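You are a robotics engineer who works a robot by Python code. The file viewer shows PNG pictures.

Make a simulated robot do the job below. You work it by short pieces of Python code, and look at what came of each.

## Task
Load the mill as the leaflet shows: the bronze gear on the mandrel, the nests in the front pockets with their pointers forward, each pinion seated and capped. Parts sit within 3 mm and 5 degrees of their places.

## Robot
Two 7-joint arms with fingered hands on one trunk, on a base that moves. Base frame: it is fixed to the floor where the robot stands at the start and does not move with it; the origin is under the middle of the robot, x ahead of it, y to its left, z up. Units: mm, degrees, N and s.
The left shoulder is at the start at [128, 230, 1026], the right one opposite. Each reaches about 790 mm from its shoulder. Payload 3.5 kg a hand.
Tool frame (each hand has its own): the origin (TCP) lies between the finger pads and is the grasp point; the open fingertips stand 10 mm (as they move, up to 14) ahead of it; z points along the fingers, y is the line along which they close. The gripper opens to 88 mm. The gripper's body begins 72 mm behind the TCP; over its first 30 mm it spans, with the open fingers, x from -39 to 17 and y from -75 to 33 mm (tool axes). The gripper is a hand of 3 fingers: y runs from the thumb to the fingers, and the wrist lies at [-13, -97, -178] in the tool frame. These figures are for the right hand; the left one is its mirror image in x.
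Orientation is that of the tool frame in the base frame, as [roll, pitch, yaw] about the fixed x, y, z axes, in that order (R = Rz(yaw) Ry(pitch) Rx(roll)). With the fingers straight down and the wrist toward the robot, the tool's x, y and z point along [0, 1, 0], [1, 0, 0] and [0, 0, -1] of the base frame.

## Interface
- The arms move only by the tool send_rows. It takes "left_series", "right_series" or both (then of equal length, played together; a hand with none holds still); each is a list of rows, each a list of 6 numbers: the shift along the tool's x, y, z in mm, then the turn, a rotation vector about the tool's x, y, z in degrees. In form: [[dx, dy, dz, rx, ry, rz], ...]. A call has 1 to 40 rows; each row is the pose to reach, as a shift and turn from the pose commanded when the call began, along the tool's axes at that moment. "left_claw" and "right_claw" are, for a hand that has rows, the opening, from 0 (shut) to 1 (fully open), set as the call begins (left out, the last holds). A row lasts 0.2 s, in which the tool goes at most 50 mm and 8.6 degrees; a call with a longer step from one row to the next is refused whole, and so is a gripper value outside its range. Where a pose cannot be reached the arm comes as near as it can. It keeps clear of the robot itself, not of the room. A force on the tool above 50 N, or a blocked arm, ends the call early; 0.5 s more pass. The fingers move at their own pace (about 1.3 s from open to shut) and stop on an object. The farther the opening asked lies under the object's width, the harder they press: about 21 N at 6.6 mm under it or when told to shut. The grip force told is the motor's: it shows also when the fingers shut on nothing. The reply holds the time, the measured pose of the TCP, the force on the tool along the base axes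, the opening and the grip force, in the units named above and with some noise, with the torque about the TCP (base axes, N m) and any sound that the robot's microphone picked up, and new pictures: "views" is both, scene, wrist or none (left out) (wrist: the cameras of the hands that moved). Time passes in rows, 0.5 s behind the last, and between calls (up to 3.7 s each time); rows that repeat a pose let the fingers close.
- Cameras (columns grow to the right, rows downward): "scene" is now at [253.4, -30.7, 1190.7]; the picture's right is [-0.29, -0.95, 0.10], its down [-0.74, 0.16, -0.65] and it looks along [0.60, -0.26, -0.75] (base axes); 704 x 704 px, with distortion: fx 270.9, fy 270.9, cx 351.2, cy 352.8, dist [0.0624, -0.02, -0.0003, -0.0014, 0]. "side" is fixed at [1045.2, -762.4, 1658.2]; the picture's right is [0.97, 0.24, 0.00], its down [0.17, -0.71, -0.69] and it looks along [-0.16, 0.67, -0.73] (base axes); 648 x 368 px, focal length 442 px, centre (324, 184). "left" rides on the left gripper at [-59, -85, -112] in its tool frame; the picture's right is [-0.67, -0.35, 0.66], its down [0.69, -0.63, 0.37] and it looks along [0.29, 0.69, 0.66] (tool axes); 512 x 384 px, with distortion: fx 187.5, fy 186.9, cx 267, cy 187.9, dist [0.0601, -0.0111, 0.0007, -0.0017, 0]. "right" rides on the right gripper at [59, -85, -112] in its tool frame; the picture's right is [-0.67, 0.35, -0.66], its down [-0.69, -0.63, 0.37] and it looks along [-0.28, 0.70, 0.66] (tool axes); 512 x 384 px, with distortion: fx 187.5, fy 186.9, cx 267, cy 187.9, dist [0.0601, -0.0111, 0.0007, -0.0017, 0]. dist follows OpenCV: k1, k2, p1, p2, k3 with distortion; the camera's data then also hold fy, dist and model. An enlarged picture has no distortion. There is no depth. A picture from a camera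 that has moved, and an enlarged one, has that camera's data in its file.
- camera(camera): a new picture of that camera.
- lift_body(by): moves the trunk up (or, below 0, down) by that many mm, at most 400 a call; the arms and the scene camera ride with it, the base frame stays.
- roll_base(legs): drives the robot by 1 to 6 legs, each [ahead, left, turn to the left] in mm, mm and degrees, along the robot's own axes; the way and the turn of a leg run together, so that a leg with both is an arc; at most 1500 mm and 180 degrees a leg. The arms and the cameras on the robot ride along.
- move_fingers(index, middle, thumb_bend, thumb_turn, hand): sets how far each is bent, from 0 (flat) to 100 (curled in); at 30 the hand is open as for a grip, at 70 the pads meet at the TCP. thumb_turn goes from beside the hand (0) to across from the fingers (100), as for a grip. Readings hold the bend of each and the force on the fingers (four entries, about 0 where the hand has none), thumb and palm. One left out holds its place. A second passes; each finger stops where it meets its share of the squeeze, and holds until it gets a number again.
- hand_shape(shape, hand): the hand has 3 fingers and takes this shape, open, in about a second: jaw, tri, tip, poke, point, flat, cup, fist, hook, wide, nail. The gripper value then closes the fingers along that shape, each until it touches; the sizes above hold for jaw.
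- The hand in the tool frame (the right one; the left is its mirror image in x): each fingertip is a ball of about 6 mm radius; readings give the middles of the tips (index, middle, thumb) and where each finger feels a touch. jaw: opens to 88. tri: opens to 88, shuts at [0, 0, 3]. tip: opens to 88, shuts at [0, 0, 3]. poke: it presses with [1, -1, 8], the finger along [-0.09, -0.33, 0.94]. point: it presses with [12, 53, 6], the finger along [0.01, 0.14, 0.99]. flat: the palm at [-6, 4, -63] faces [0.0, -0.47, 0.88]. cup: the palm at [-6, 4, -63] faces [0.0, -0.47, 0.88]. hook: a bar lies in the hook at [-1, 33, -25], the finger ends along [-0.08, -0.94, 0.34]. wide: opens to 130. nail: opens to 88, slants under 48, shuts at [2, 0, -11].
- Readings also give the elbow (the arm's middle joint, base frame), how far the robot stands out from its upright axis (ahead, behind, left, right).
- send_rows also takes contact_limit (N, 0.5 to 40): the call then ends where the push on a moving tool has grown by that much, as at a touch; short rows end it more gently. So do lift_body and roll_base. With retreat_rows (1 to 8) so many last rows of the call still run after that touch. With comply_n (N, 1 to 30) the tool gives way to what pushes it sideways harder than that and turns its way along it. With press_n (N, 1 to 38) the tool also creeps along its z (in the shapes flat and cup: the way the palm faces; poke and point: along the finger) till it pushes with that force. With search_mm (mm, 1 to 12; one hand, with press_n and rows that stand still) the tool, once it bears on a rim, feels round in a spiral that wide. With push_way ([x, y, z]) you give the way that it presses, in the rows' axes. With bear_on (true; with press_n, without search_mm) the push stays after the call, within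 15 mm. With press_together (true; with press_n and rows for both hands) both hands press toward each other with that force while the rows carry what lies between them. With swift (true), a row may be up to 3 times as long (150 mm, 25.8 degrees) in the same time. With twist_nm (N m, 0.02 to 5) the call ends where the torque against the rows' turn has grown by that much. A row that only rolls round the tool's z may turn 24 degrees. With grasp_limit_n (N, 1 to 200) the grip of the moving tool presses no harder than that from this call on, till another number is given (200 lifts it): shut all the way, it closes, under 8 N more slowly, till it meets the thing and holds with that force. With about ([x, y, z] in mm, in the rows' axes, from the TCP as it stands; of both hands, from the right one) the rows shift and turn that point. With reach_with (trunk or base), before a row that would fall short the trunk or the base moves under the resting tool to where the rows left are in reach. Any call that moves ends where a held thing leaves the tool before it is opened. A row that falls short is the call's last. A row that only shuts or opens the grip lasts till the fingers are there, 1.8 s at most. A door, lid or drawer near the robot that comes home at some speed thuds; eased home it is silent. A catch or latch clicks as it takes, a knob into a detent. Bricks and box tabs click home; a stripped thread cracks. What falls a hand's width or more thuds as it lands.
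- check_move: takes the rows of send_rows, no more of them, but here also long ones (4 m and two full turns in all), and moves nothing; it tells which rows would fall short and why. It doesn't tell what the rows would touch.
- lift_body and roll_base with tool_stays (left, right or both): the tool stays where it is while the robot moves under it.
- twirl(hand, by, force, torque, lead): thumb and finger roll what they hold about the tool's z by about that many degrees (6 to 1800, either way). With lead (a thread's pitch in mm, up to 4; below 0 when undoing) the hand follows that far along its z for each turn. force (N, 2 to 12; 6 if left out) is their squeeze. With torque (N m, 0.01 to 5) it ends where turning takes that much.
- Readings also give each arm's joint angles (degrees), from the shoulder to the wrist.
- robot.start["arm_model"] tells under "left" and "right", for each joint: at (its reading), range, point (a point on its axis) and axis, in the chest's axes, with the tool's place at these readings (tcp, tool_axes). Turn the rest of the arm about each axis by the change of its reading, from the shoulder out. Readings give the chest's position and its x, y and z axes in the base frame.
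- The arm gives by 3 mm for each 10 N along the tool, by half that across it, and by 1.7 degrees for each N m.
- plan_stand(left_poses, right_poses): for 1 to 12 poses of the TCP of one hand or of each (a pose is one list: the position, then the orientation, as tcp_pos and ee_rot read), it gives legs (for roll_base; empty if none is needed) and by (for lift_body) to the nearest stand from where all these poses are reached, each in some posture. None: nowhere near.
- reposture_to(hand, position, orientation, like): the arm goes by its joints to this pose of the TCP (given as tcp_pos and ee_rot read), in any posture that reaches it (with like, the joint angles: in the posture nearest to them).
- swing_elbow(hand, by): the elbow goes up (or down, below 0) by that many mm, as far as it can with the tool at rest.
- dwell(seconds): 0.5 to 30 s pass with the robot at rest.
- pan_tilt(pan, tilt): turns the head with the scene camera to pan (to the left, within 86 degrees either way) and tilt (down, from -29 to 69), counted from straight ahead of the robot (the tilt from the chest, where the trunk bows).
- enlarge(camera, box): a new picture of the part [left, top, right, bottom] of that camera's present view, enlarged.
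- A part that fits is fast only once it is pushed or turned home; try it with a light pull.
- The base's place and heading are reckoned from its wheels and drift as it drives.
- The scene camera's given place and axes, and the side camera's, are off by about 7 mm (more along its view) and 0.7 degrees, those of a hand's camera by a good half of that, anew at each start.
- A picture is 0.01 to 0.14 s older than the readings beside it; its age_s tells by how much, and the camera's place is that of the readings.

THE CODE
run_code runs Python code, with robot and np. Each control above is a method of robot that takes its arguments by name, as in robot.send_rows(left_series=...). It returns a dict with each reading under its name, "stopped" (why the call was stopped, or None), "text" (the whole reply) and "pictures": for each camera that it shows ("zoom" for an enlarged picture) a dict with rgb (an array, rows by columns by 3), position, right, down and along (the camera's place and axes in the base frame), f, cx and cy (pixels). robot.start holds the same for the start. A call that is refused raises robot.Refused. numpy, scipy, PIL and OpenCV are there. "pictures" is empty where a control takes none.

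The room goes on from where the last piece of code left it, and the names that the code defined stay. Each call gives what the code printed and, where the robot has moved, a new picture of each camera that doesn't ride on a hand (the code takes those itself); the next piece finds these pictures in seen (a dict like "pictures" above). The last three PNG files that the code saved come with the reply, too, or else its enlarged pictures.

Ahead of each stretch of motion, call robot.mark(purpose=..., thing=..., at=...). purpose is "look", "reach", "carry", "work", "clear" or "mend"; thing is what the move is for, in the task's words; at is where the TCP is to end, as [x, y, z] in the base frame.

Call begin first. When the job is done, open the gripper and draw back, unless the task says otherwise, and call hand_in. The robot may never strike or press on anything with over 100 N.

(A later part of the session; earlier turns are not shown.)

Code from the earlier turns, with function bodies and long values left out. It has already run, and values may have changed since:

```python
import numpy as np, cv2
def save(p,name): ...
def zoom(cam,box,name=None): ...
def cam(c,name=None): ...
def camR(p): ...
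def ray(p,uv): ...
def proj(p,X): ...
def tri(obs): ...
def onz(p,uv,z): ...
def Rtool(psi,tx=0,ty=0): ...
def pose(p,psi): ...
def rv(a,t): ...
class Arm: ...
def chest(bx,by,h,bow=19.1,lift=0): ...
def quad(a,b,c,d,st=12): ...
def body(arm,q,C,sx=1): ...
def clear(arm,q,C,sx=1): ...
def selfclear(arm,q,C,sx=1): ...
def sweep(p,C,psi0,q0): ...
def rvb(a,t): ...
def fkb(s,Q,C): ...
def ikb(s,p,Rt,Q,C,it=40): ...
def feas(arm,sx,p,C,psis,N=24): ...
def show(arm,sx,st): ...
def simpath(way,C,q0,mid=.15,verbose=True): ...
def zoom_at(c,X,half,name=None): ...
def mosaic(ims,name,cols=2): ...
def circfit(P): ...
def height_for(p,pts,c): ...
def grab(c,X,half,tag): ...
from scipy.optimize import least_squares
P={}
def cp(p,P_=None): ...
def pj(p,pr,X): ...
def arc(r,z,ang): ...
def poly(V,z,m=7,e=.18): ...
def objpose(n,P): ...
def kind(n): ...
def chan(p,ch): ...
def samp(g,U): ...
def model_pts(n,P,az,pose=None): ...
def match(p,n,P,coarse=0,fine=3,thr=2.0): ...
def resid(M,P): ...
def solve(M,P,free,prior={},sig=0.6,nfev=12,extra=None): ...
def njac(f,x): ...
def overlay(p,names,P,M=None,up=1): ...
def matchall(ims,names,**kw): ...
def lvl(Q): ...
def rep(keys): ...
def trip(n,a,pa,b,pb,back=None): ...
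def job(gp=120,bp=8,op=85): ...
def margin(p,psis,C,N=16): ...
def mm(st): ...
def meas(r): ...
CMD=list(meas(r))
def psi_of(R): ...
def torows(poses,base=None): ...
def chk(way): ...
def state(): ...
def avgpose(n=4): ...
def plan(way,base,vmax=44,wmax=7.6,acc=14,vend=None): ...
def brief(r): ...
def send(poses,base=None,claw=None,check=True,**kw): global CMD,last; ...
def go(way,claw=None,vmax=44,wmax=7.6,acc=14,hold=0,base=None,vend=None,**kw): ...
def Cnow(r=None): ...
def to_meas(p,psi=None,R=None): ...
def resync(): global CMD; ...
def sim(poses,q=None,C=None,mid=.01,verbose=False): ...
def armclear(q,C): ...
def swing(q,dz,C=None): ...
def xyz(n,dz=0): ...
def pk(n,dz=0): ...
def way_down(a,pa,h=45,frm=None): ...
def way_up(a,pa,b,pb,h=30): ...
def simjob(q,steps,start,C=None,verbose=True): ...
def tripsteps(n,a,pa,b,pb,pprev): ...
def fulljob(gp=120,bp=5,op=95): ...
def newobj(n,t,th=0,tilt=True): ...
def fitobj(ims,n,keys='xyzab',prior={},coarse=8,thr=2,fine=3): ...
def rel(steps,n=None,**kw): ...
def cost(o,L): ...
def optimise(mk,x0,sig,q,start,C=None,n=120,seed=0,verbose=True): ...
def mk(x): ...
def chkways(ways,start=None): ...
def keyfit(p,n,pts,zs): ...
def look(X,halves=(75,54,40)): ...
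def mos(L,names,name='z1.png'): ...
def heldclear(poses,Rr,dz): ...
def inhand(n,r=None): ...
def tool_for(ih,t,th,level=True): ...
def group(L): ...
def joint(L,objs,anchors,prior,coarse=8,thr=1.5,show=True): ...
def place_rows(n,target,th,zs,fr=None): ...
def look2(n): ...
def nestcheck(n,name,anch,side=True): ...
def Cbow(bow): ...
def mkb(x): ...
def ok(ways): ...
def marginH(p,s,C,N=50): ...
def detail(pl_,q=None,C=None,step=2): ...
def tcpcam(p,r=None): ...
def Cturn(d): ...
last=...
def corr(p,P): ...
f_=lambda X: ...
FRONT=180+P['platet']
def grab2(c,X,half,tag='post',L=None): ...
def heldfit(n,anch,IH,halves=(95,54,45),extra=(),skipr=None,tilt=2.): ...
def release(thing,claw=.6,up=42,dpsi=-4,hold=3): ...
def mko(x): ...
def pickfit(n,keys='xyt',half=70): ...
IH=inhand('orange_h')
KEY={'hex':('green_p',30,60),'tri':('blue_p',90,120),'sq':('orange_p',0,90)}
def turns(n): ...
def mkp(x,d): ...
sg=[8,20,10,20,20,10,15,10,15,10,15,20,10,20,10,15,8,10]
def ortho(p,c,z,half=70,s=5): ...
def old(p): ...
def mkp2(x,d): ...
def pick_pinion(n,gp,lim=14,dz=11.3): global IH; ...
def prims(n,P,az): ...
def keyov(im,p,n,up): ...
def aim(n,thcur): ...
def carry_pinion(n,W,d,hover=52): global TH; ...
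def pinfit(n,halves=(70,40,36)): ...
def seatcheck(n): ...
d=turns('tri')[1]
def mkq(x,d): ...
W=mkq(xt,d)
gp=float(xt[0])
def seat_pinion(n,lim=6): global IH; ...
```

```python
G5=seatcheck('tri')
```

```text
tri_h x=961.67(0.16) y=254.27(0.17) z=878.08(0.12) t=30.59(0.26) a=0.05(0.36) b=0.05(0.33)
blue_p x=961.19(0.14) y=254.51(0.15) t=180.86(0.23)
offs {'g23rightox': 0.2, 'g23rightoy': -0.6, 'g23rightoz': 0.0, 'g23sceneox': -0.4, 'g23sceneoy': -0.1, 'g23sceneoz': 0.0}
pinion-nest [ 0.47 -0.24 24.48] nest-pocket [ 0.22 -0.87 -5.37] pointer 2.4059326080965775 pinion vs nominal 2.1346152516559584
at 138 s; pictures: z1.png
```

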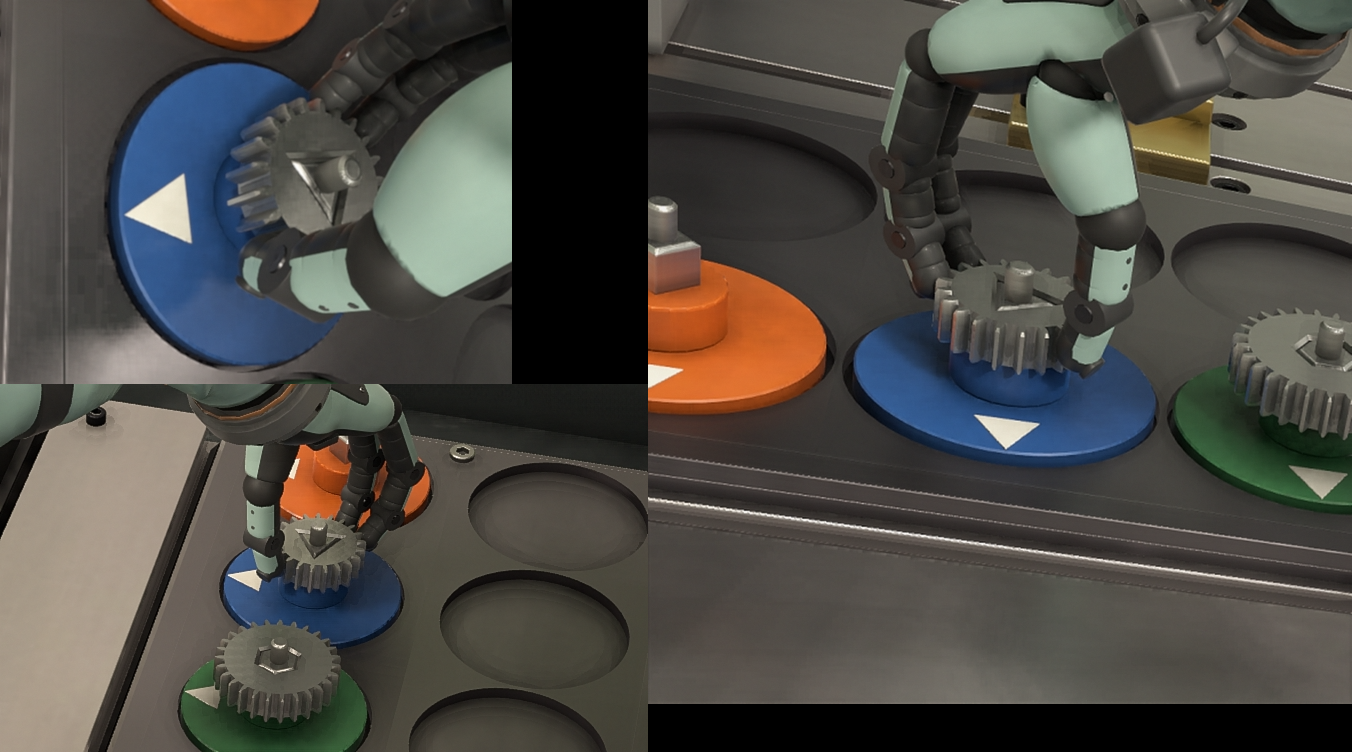

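```python
r=release('triangle pinion',claw=.71,up=32,dpsi=-1)
G5=seatcheck('tri')
a=xyz('sq',11); b=xyz('orange_p',36); resync(); d=turns('sq')[1]; print(d)
xs=optimise(lambda x:mkq(x,d),[56]+[0]*15,[3]+sg[1:16],last['right_joint angles'],CMD,n=120)
W=mkq(xs,d); print(chkways(W))
```

```text
stop: None | tcp [959.7 256.5 922.2] rot [179.8, -0.3, 137.4] psi 47.4 | F [0.4, -0.5, -0.4] T [0.01, 0.0, 0.02] | w 65.2 gf 0.1 ff [0.1, 0.0, 0.1, 0.0, 0.0, 0.1] 
   q [-38.1, 100.1, 59.5, 78.3, 119.7, -68.0, 19.8] elbow [686.4, -23.7, 1067.4] chest [205.9, 204.2, 1006.8] t 140.5
   > right joints allow a turn about the tool's z of: [130.0, -30.0]
tri_h x=961.70(0.14) y=254.23(0.16) z=878.10(0.11) t=30.53(0.21) a=0.08(0.33) b=-0.00(0.29)
blue_p x=961.22(0.13) y=254.50(0.15) t=180.93(0.24)
offs {'g24rightox': -1.5, 'g24rightoy': -0.5, 'g24rightoz': -1.5, 'g24sceneox': -0.3, 'g24sceneoy': -0.1, 'g24sceneoz': -0.0}
pinion-nest [ 0.47 -0.27 24.5 ] nest-pocket [ 0.25 -0.88 -5.37] pointer 2.4680443009825694 pinion vs nominal 2.07092443841276
-26.991334792934396
best 87.7 [ 62.   37.1 -20.  -18.  -15.9   6.   -0.9  13.9   3.3  14.4   9.5  -6.1  -6.9  -4.5   0.6  11.2]
  n=22 err 0 clr 38@21 self 16 marg 16/j5@17 [ -26.   -7.  100.  101.  137. -140.  -38.] [301. -67. 785.]
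  n=24 err 0 clr 42@0 self 16 marg 16/j2@0 [-50. 119.  56.  73. 112. -54.  42.] [ 706.   64. 1101.]
every row is in reach
at 141 s; pictures: scene, side, z1.png
```

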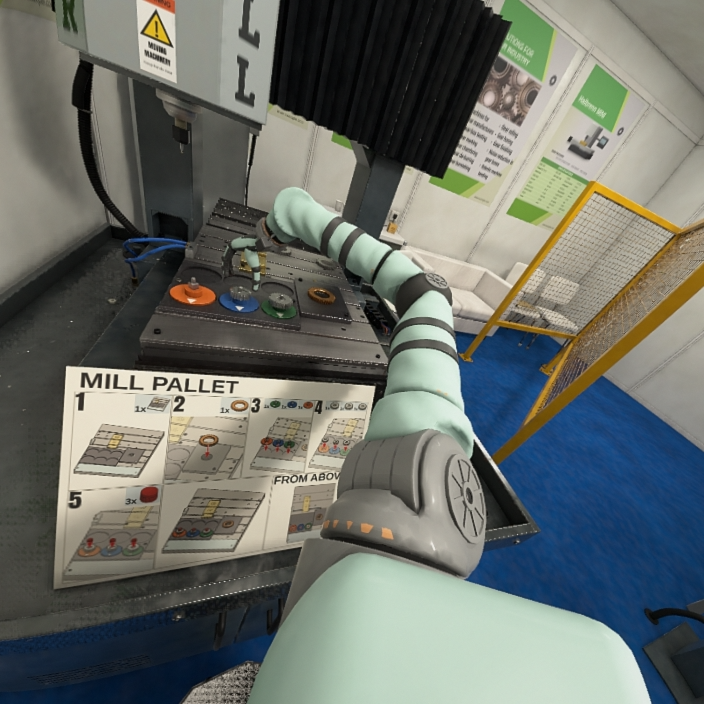

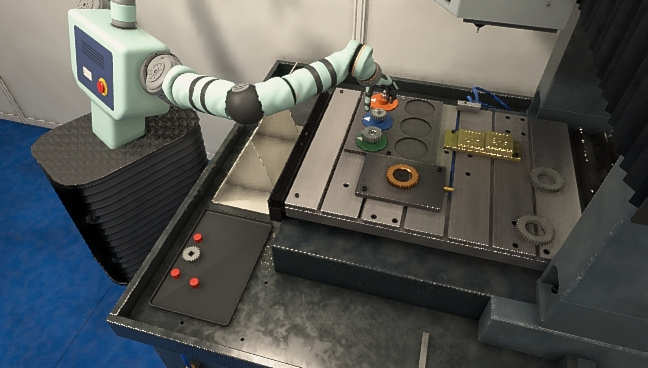

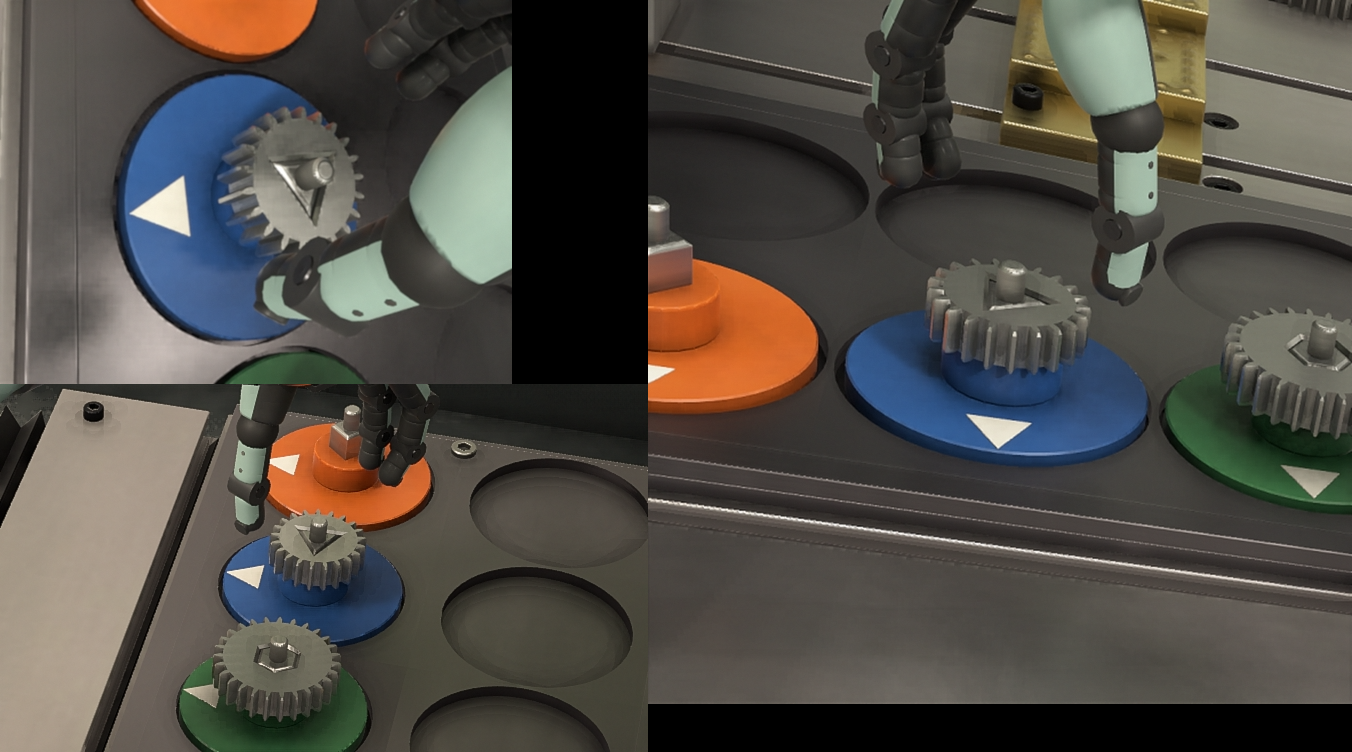

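```python
robot.mark(purpose="reach", thing="square pinion", at=list(map(float,a)))
xs[0]=60.; xs[2]=-8; W=mkq(xs,d)
q=simjob(last['right_joint angles'],[('a',W[0]),('b',W[1])],CMD)
gp=float(xs[0]); r=go(W[0][:-1])
G5=pickfit('sq',half=55)
```

```text
a n=22 err 0 clr 37@21 self 12 marg 15/j2 [ -27.   -8.  100.  102.  135. -137.  -39.] [297. -66. 786.]
         b n=25 err 0 clr 41@0 self 13 marg 15/j1 [-51. 119.  58.  73. 110. -56.  46.] [ 706.   65. 1100.]
rows 21
stop: None | tcp [ 533.9 -178.4  687.7] rot [180.0, -0.2, 149.6] psi 59.6 | F [-1.0, 0.4, -0.6] T [0.02, 0.0, -0.02] | w 65.6 gf 0.1 ff [0.0, 0.1, 0.0, 0.1, 0.0, 0.0] 
   q [-31.9, -7.3, 97.5, 104.5, 140.2, -135.6, -35.1] elbow [288.6, -80.3, 806.5] chest [203.7, 204.1, 1009.4] t 145.2
   > right joints allow a turn about the tool's z of: [10.0, -180.0]
sq_s x=534.72(0.06) y=-179.37(0.06) t=26.79(0.19) [('right', np.float64(0.9), 0.17)]
shift [ 0.12 -2.31  0.  ]
at 145 s; pictures: scene, side, z1.png
```

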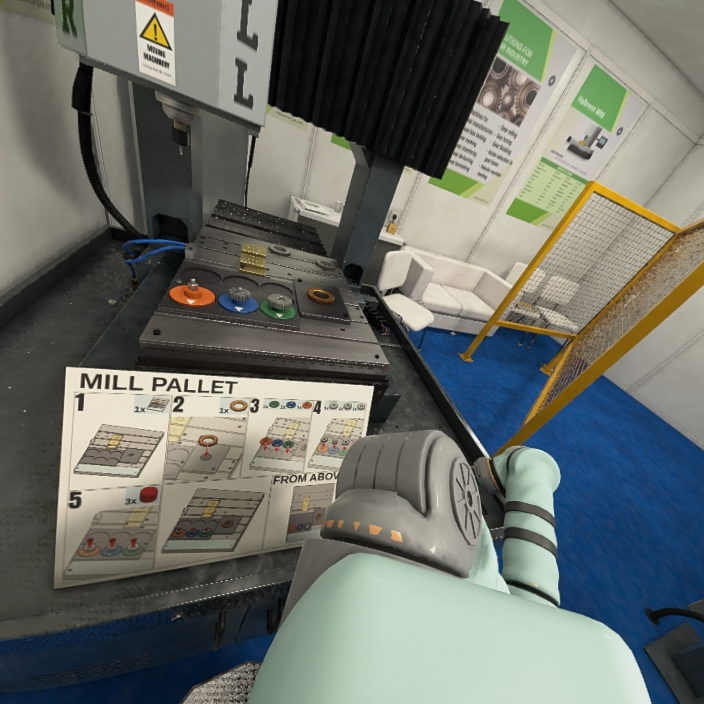

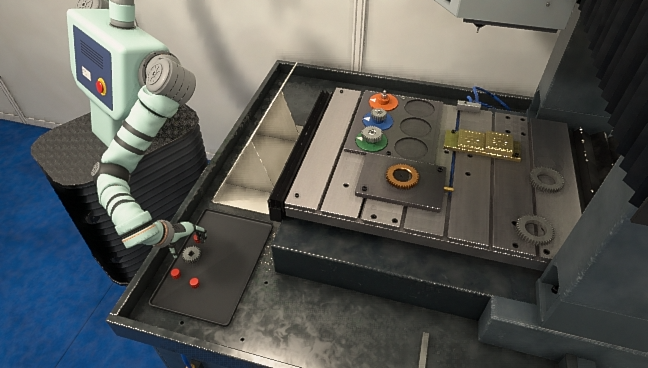

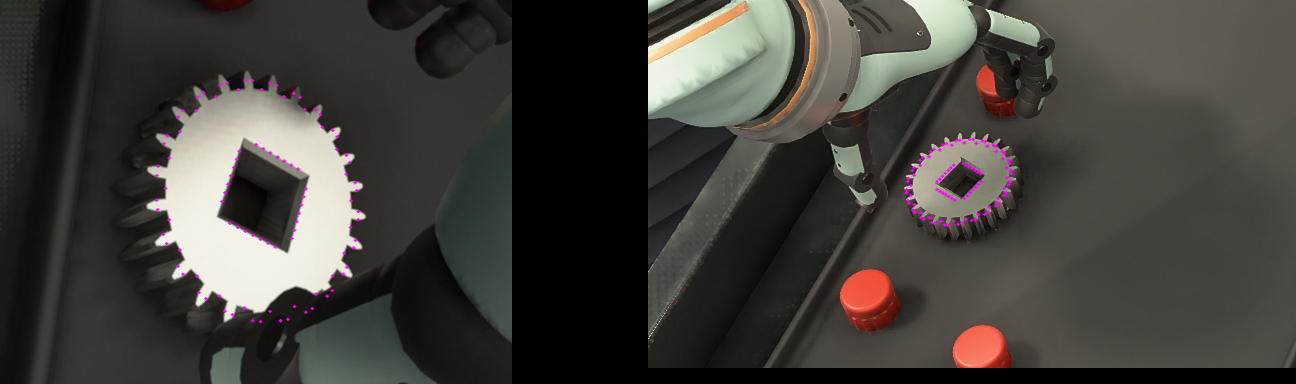

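```python
r=pick_pinion('sq',gp,dz=10.8)
```

```text
rows 8
stop: None | tcp [ 534.4 -176.6  653. ] rot [179.9, 0.3, 150.2] psi 60.2 | F [0.4, 0.1, 1.3] T [0.02, -0.02, 0.0] | w 64.8 gf 5.8 ff [0.7, 0.1, 0.1, 0.1, 0.2, 0.0] 
   q [-27.3, -8.2, 98.6, 101.4, 134.6, -135.4, -40.8] elbow [294.1, -67.5, 791.4] chest [203.6, 204.3, 1009.4] t 147.9
   > right joints allow a turn about the tool's z of: [10.0, -170.0]
stop: None | tcp [ 534.5 -177.1  653.5] rot [-179.9, 0.5, 150.2] psi 60.2 | F [0.3, 0.7, 3.8] T [-0.06, 0.02, 0.01] | w 46.3 gf 14.0 ff [7.8, 4.3, 0.0, 0.0, 14.5, 0.0] 
   q [-27.4, -8.1, 98.6, 101.4, 134.5, -135.3, -40.7] elbow [293.5, -62.6, 790.5] chest [203.4, 204.5, 1009.4] t 148.6
   > right joints allow a turn about the tool's z of: [10.0, -170.0]
[[5.5, 28.5, 3.4], [-9.5, 28.8, 3.3], [0.8, -29.2, 2.4]]
sq_h x=536.93(0.54) y=-178.41(0.29) z=644.29(0.56) t=27.24(0.25) a=0.04(0.44) b=0.08(0.43) [('right', np.float64(0.71), 0.25)]
[-2.68  0.09  9.23]
at 149 s; pictures: scene, side, z1.png
```

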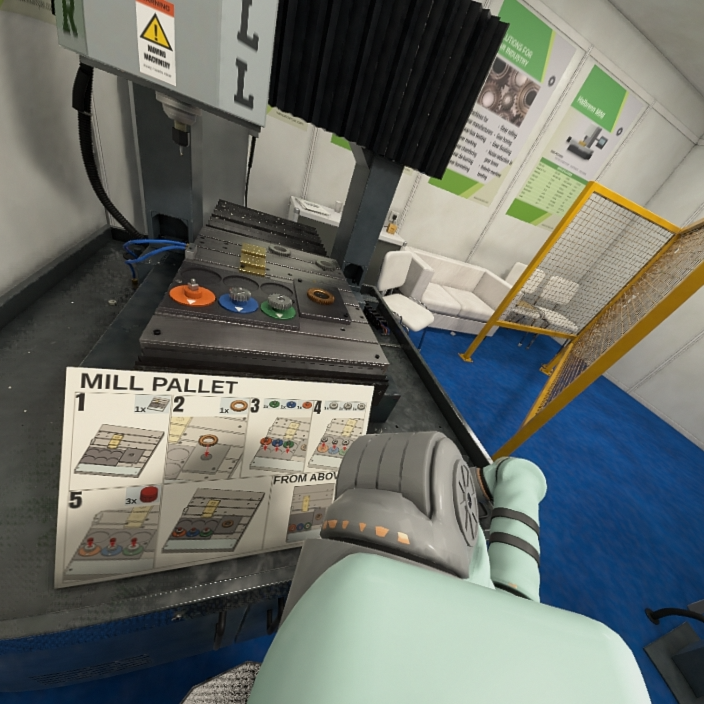

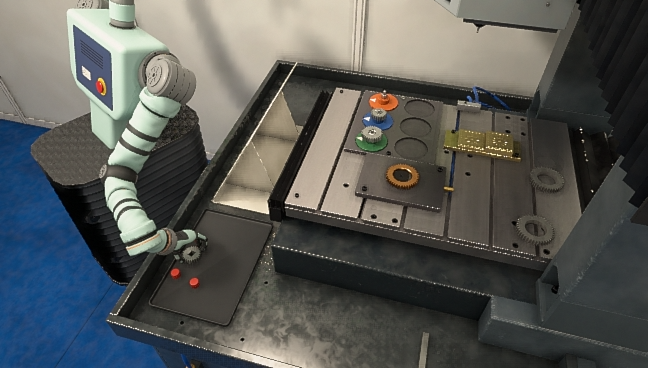

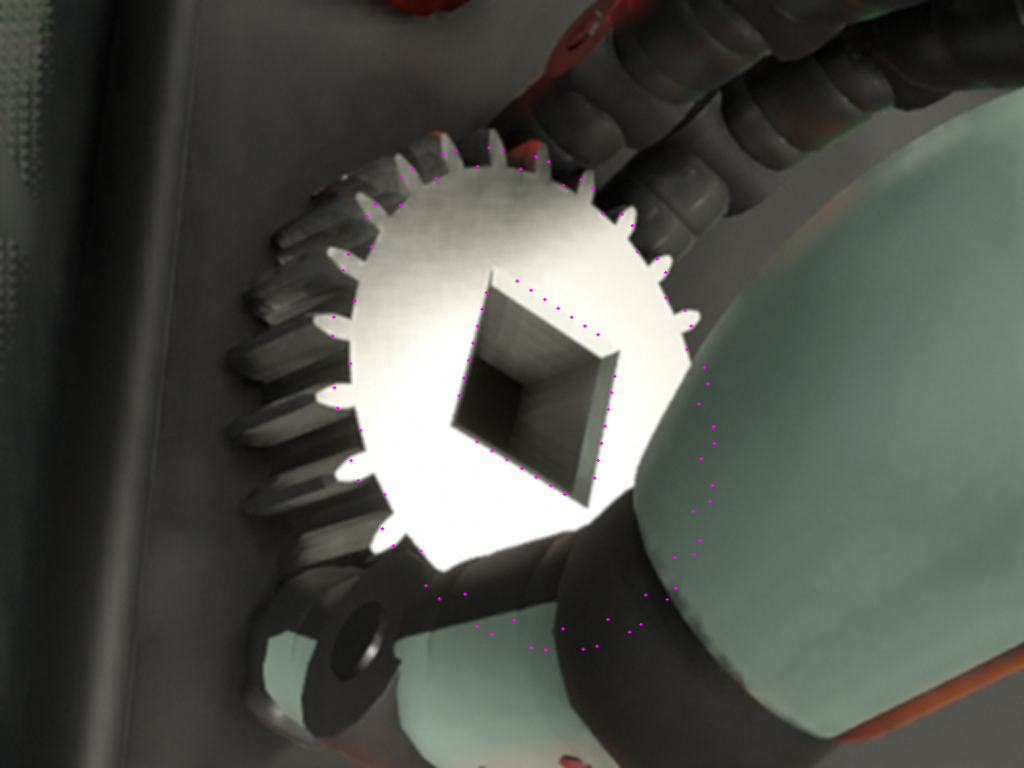

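```python
r=carry_pinion('sq',W,d,hover=55)
G5=pinfit('sq')
```

```text
32.179742186719764 0.0011417378717537543 39.74472793932316 15.284500988716239 [-49. 119.  60.  72. 112. -61.  47.] 45.87639963195829
rows 24
stop: None | tcp [957.8 349.1 916.5] rot [-179.6, -0.3, 122.5] psi 32.5 | F [0.0, 0.7, -2.3] T [0.0, 0.02, 0.03] | w 43.6 gf 13.9 ff [6.7, 5.6, 0.0, 0.0, 11.9, 0.1] 
   q [-49.8, 117.1, 63.9, 74.1, 110.6, -63.4, 48.1] elbow [703.5, 58.4, 1104.2] chest [204.5, 206.5, 1006.9] t 154.4
   > right joints allow a turn about the tool's z of: [80.0, -50.0]
sq_h x=960.39(1.04) y=335.81(12.15) z=913.90(8.04) t=-0.51(0.65) a=3.63(0.75) b=3.06(0.71)
offs {'g25rightox': 0.6, 'g25rightoy': 0.8, 'g25rightoz': 0.2, 'g25sceneox': -0.2, 'g25sceneoy': 0.1, 'g25sceneoz': -0.1}
[('side', 'sq_h', 0.92, 0.29), ('side', 'orange_p', 0.89, 0.21), ('scene', 'orange_p', 0.92, 0.48), ('right', 'orange_p', 0.77, 0.15), ('scene', 'orange_p', 0.73, 0.07)]
offset from key [ -2.64 -11.88  60.3 ] dth 0.2644878182966397 inhand [-12.61  -4.94   2.57]
at 154 s; pictures: scene, side, z1.png
```

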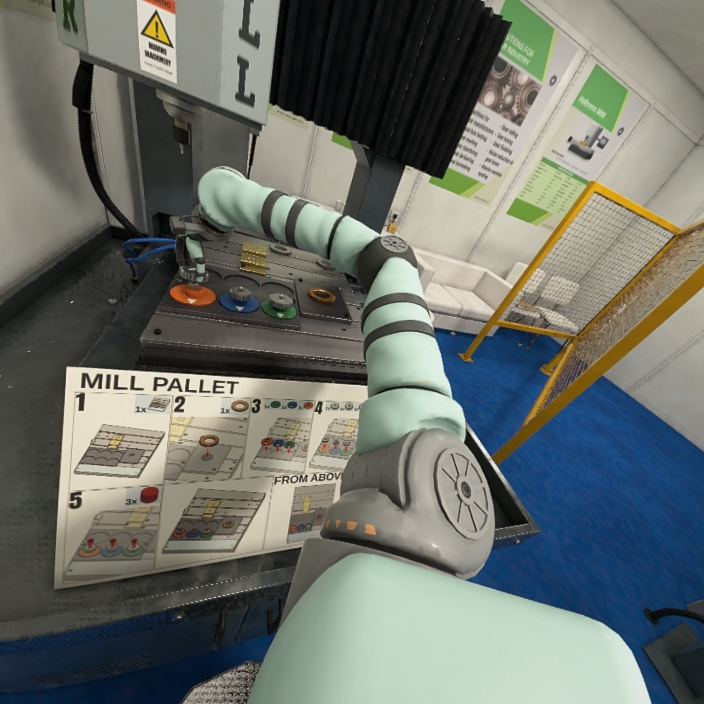

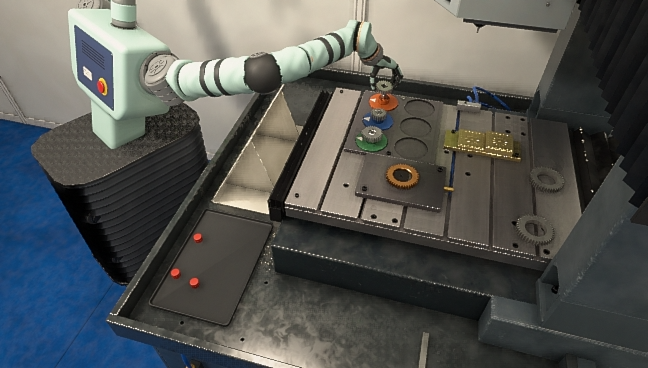

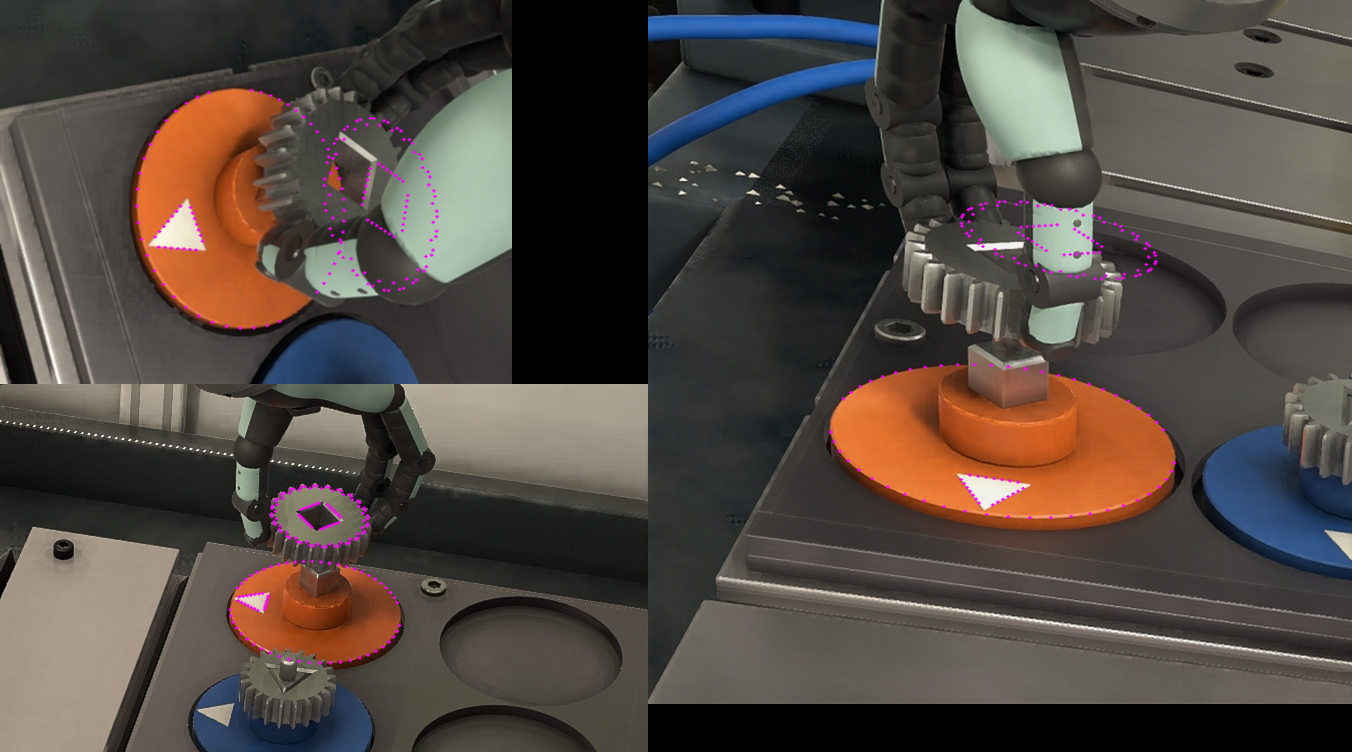

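```python
def enh(im,up=2):
    im=cv2.resize(im,None,fx=up,fy=up,interpolation=cv2.INTER_CUBIC).astype(np.float32); return np.clip((im-25)*1.9,0,255).astype(np.uint8)
save(enh(G5[0]['rgb']),'z1.png')
save(enh(G5[2]['rgb'][180:420,230:500],4),'z2.png')
save(enh(G5[1]['rgb'][80:240,230:420],5),'z3.png')
print(last['right_fingertips'])
```

```text
[[5.2, 27.7, 2.9], [-9.5, 28.8, 3.3], [1.0, -29.5, 1.8]]
at 154 s; pictures: z1.png, z2.png, z3.png
```

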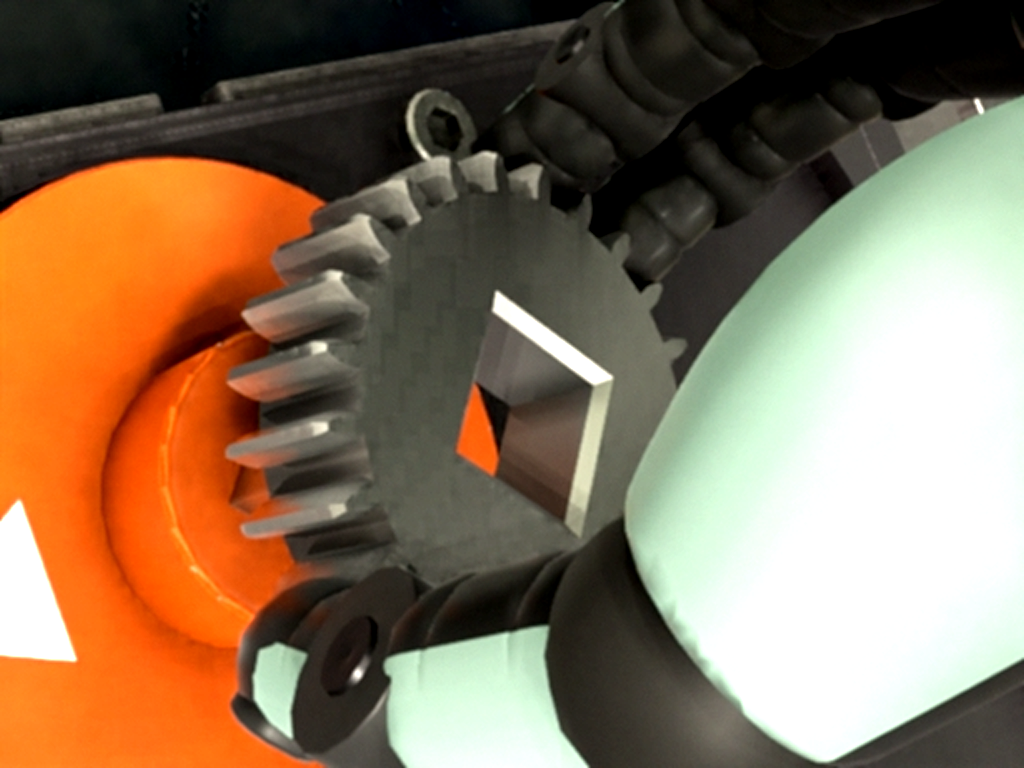

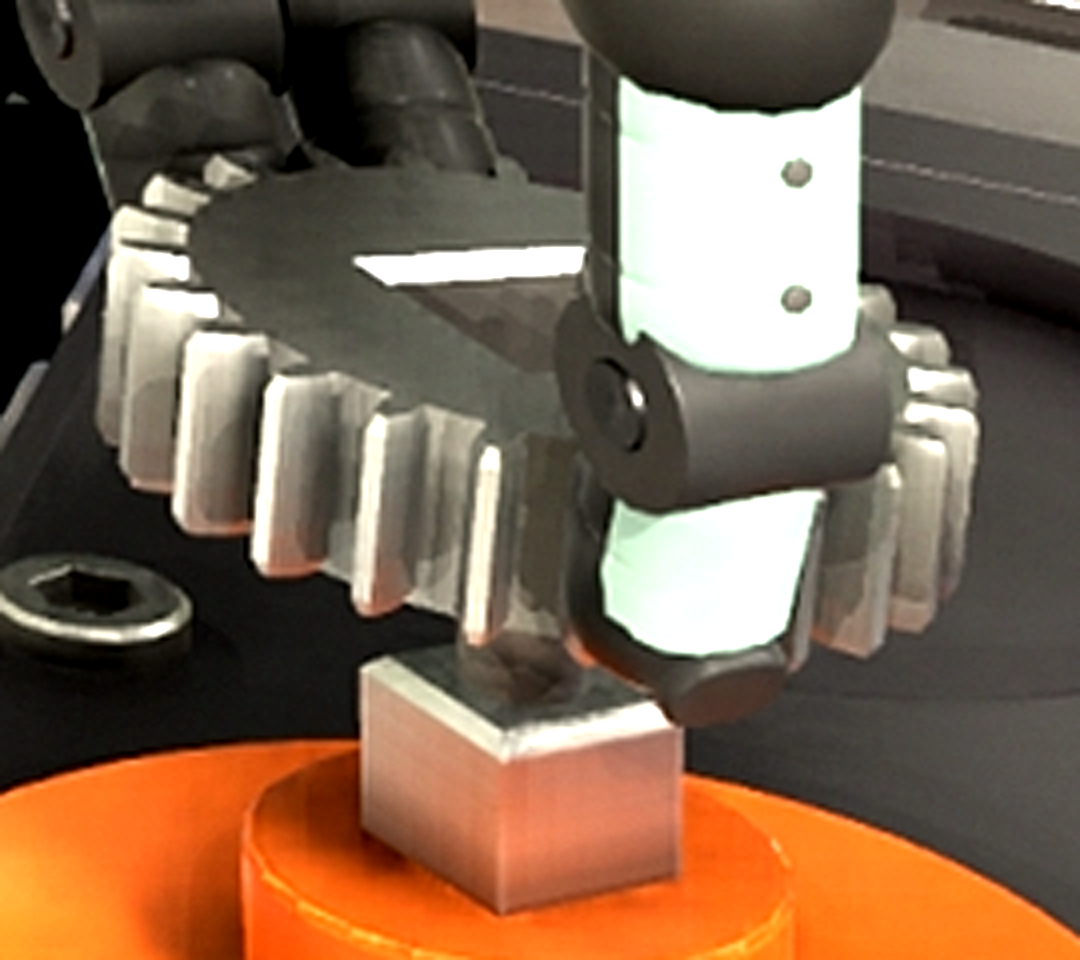

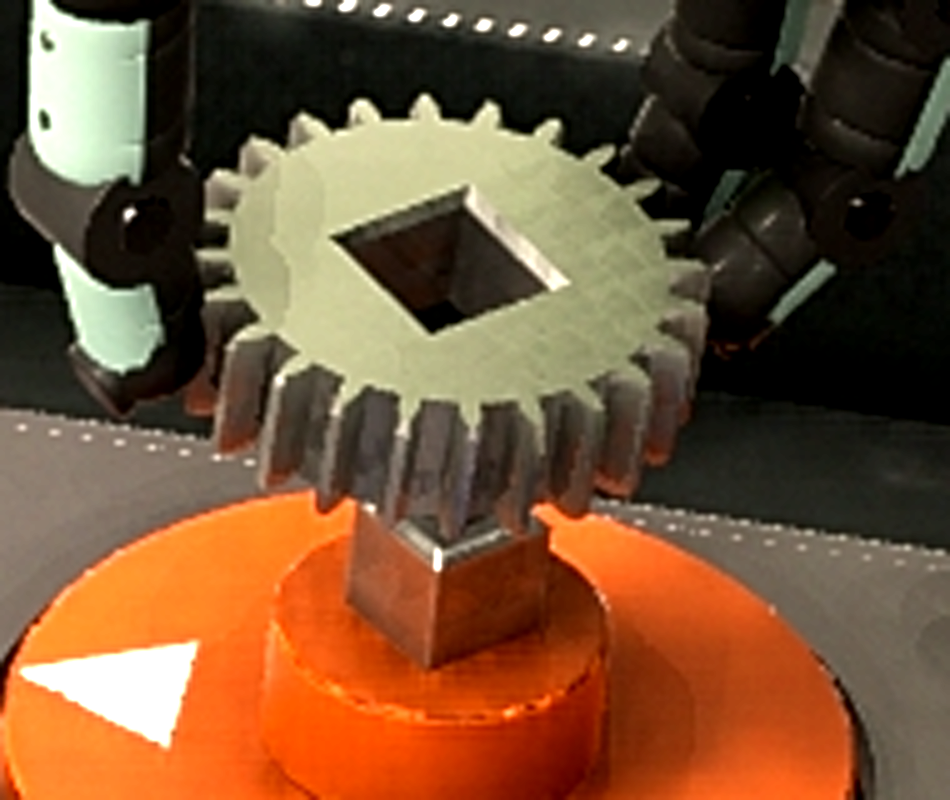

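```python
def px(u,up,off=(0,0)): return (np.array(u,float)+.5)/up-.5+off
PT=[(G5[0],90,px((497,291),2)),(G5[0],0,px((613,378),2)),(G5[0],270,px((581,538),2)),(G5[0],180,px((455,452),2)),
    (G5[1],90,px((469,184),5,(230,80))),(G5[1],0,px((572,283),5,(230,80))),(G5[1],270,px((432,337),5,(230,80))),(G5[1],180,px((329,237),5,(230,80))),(G5[2],90,px((353,257),4,(230,180)))]
def ptres(Q):
    t,R=objpose('sq_h',Q); out=[]
    for p,an,u in PT:
        X=t+R@[Q['sqR']*np.cos(np.radians(an)),Q['sqR']*np.sin(np.radians(an)),Q['hp']]; out+=list((pj(p,corr(p,Q),X[None])[0]-u)/.7)
    return out
P.update(sq_hx=960.,sq_hy=348.,sq_hz=906.)
s_=least_squares(lambda x:ptres({**P,**dict(zip(['sq_h'+k for k in 'xyztab'],x))}),[P['sq_h'+k] for k in 'xyztab']); P.update(zip(['sq_h'+k for k in 'xyztab'],map(float,s_.x))); print(s_.x,np.round(s_.fun*.7,1))
for it in range(3):
    MM=[m for m in (match(G5[i],'sq_h',P,fine=2.5,thr=1.5) for i in (0,1,2)) if m]
    sd=solve(MM,P,['sq_h'+k for k in 'xyztab'],sig=.5,extra=ptres)
rep(['sq_h'+k for k in 'xyztab']); print([(m['p']['cam'],round(m['frac'],2)) for m in MM],np.round(np.array(ptres(P))*.7,1))
print(xyz('sq_h')-xyz('orange_p'),P['sq_ht']-TH,inhand('sq_h')[0])
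mos(G5[:3],['sq_h'])
```

```text
[959.45 346.21 906.98  -0.69   4.04   3.9 ] [ 0.4 -0.2  0.1 -0.3 -0.2 -0.5 -0.   0.5  0.2  0.4 -0.5  0.3 -0.6 -0.4  0.2 -0.2  0.3  0.3]
sq_hx=959.46(0.10) sq_hy=346.25(0.09) sq_hz=906.98(0.08) sq_ht=-0.57(0.20) sq_ha=4.14(0.33) sq_hb=3.69(0.27)
[('right', np.float64(0.3)), ('side', np.float64(0.93)), ('scene', np.float64(0.28))] [ 0.2 -0.3  0.  -0.5 -0.3 -0.6 -0.3  0.6  0.1  0.3 -0.5  0.1 -0.7 -0.4  0.1 -0.1  0.2  0.3]
[-3.58 -1.44 53.38] 0.20696830931331933 [-3.34 -0.06  9.5 ]
at 154 s; pictures: z1.png
```

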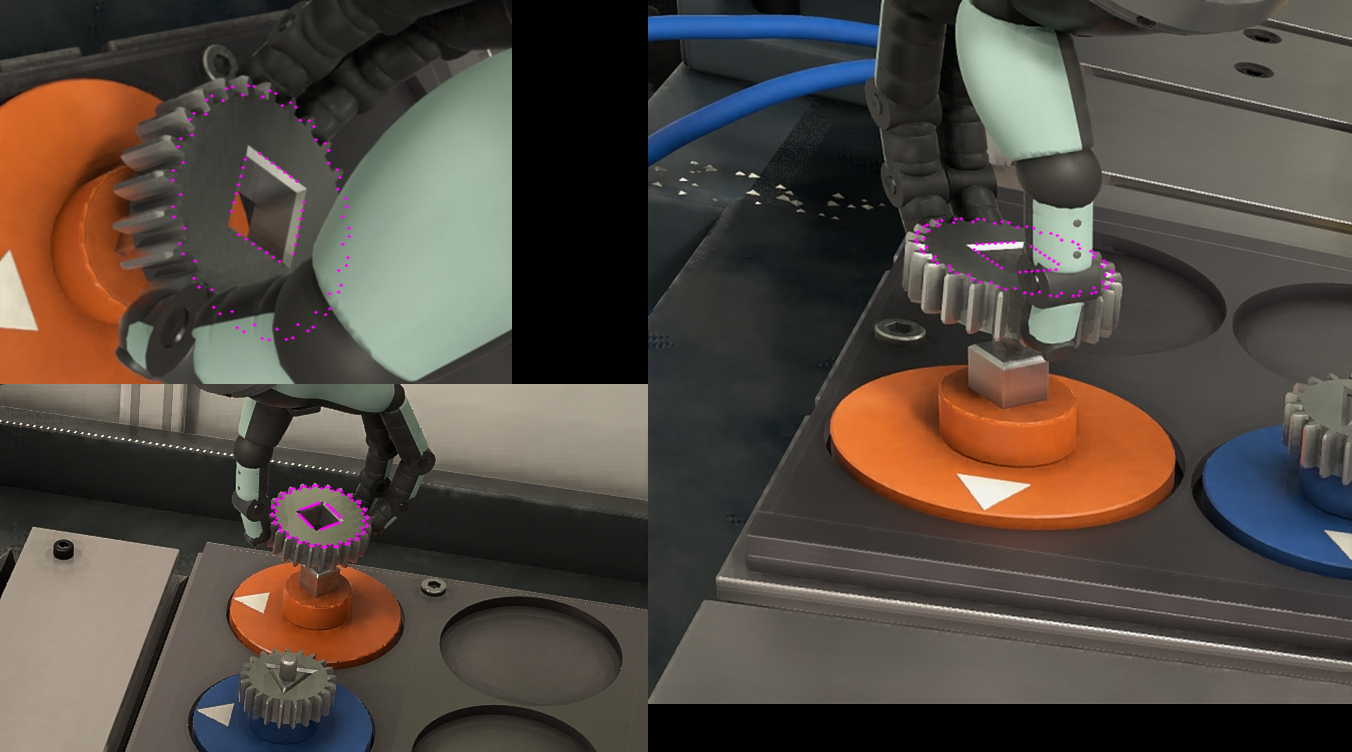

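```python
IH=inhand('sq_h'); z0=P['sq_hz']; zs=P['orange_pz']+24.5
zz=[z0-.5,z0-1.5,z0-4,z0-8.5,zs+15,zs+12.5,zs+10.5,zs+8,zs+5,zs+2,zs,zs-1.5]
r=send(place_rows('sq_h',xyz('orange_p'),TH,zz,fr=[.35,.75]),contact_limit=6)
pm,Rm=meas(r); print('above seat by',(pm+Rm@IH[0])[2]-zs)
G5=pinfit('sq')
```

```text
stop: None | tcp [962.5 351.2 887.2] rot [179.3, 4.8, 122.0] psi 32.1 | F [-0.3, 0.0, 0.6] T [0.01, 0.03, 0.02] | w 43.6 gf 14.7 ff [7.0, 6.0, 0.1, 0.0, 13.0, 0.0] 
   q [-51.6, 119.2, 60.2, 76.2, 102.8, -59.1, 52.5] elbow [705.2, 66.8, 1102.9] chest [204.0, 206.4, 1007.0] t 157.3
   > right joints allow a turn about the tool's z of: [80.0, -50.0]
above seat by -0.08609258205615333
sq_h x=964.76(1.05) y=341.04(12.61) z=882.78(8.67) t=-0.40(0.51) a=0.13(0.64) b=-0.08(0.62)
offs {'g26rightox': -1.1, 'g26rightoy': 0.9, 'g26rightoz': -0.1, 'g26sceneox': -1.2, 'g26sceneoy': 0.1, 'g26sceneoz': 0.4}
[('side', 'sq_h', 0.99, 0.21), ('side', 'orange_p', 0.77, 1.16), ('scene', 'orange_p', 0.85, 0.35), ('right', 'orange_p', 0.73, 0.19), ('scene', 'orange_p', 0.63, 0.54)]
offset from key [ 1.73 -6.65 29.18] dth 0.3731755284917454 inhand [-9.41 -3.53  5.19]
at 157 s; pictures: scene, side, z1.png
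```

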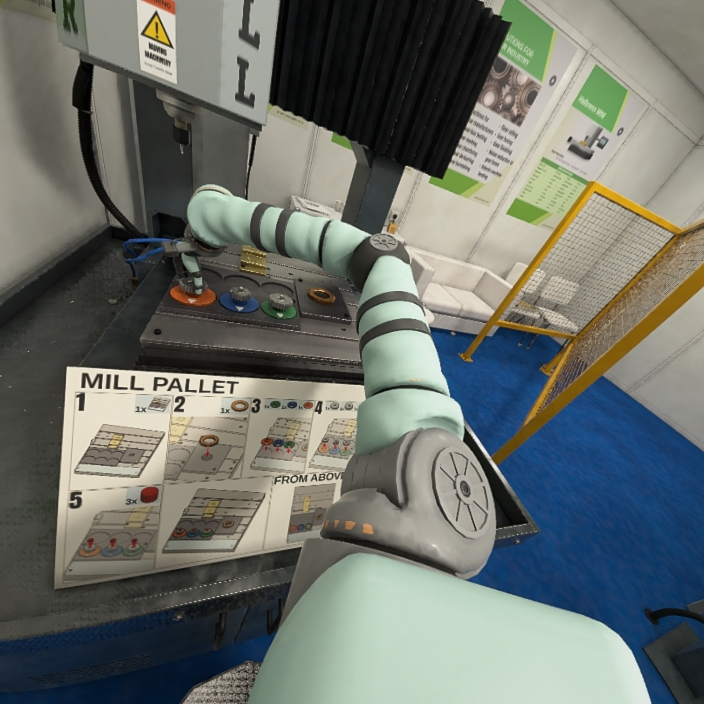

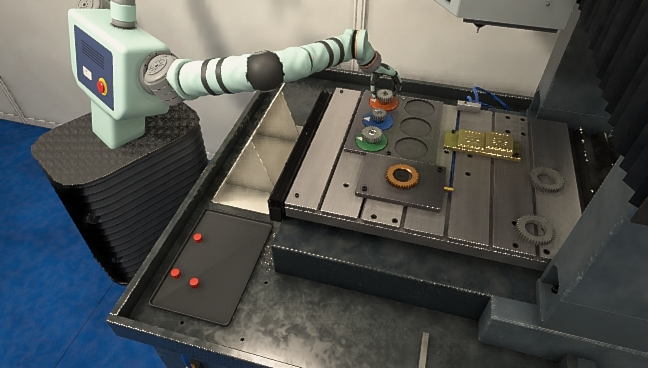

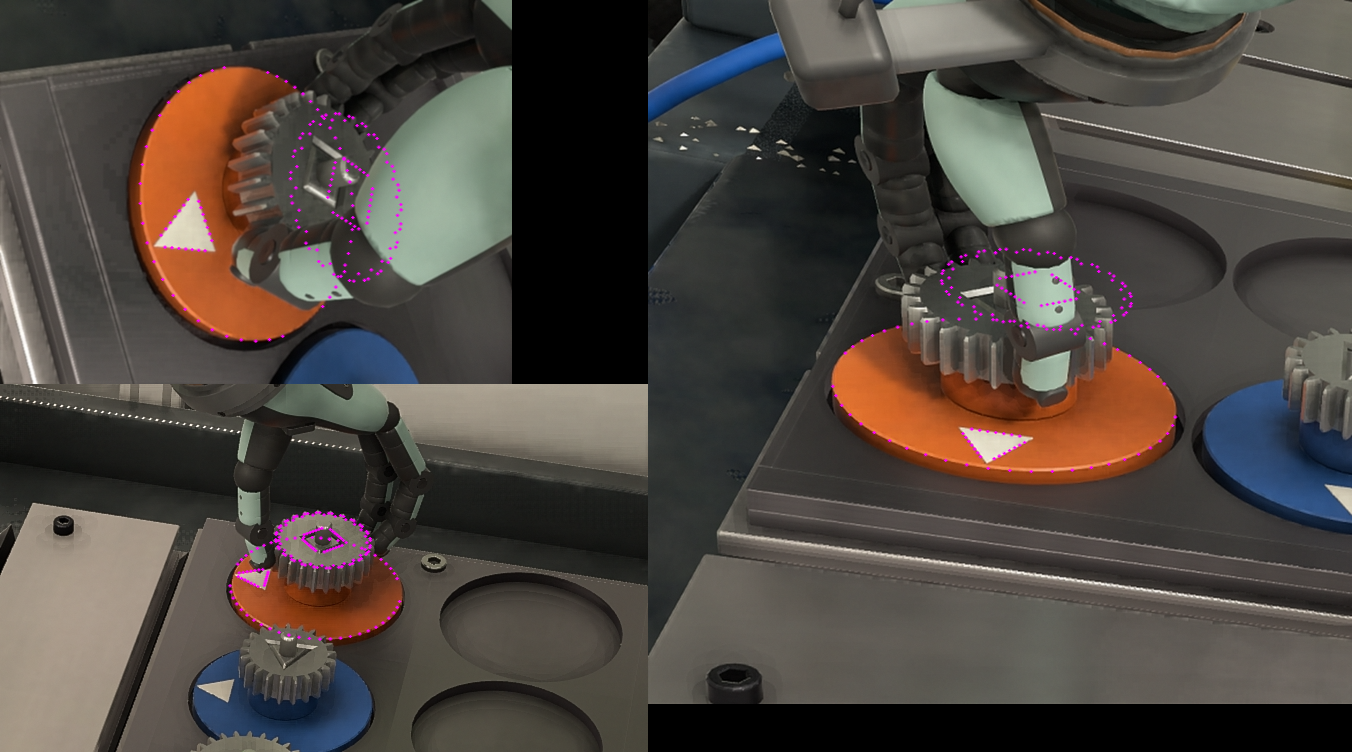

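```python
r=release('square pinion',claw=.72,up=34,dpsi=2)
P.update(sq_hx=964.,sq_hy=347.7,sq_hz=878.1,sq_ha=0.,sq_hb=0.)
def seatcheck(n):
    nest=KEY[n][0]; h=n+'_h'; mid=xyz(nest,18)
    L=[grab2('right',xyz(h,12),50),grab2('side',mid,54),grab2('scene',mid,45),grab2('right',xyz(nest,8),85),grab2('scene',(1020,255,860),58),grab2('side',(1020,255,860),54)]
    A=['pk01','pk11','pk21']; L[0]['skip']=[nest]+A; L[3]['skip']=[h]+A; L[4]['skip']=L[5]['skip']=[h,nest]
    MM=joint(L,{h:'xyztab',nest:'xyt'},A,{h+'a':(0,2),h+'b':(0,2),h+'z':(878.1,1.)},coarse=6,show=False)
    nm={'hex':'green','tri':'blue','sq':'orange'}[n]
    print('pinion-nest',xyz(h)-xyz(nest),'nest-pocket',xyz(nest)-pk(nm),'pointer',P[nest+'t']-FRONT,'pinion vs nominal',(P[h+'t']-FRONT-KEY[n][1]+KEY[n][2]/2)%KEY[n][2]-KEY[n][2]/2)
    mos([L[0],L[1],L[2]],[h]); return L
G5=seatcheck('sq')
zc=zoom('scene',[175,355,235,400] if False else [70,480,170,580],'z2.png')
```

```text
stop: None | tcp [958.  348.4 921. ] rot [-179.8, -0.5, 123.9] psi 33.9 | F [-0.5, -0.7, 0.5] T [-0.01, -0.02, 0.02] | w 64.5 gf 0.0 ff [0.1, 0.0, 0.1, 0.0, 0.0, 0.0] 
   q [-48.2, 116.9, 62.6, 73.7, 112.0, -63.2, 45.6] elbow [703.8, 56.1, 1103.2] chest [204.3, 206.5, 1006.9] t 160.2
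   > right joints allow a turn about the tool's z of: [80.0, -40.0]
sq_h x=964.36(0.16) y=348.03(0.17) z=877.62(0.13) t=-0.65(0.21) a=0.21(0.36) b=-1.10(0.30)
orange_p x=963.86(0.14) y=347.68(0.16) t=180.46(0.23)
offs {'g27rightox': 0.4, 'g27rightoy': 1.1, 'g27rightoz': 0.1, 'g27sceneox': 0.5, 'g27sceneoy': 0.2, 'g27sceneoz': -0.2}
pinion-nest [ 0.5   0.35 24.02] nest-pocket [ 0.41  0.44 -5.37] pointer 2.000753126780751 pinion vs nominal 0.8941235953761293
at 160 s; pictures: scene, side, z1.png, z2.png
```

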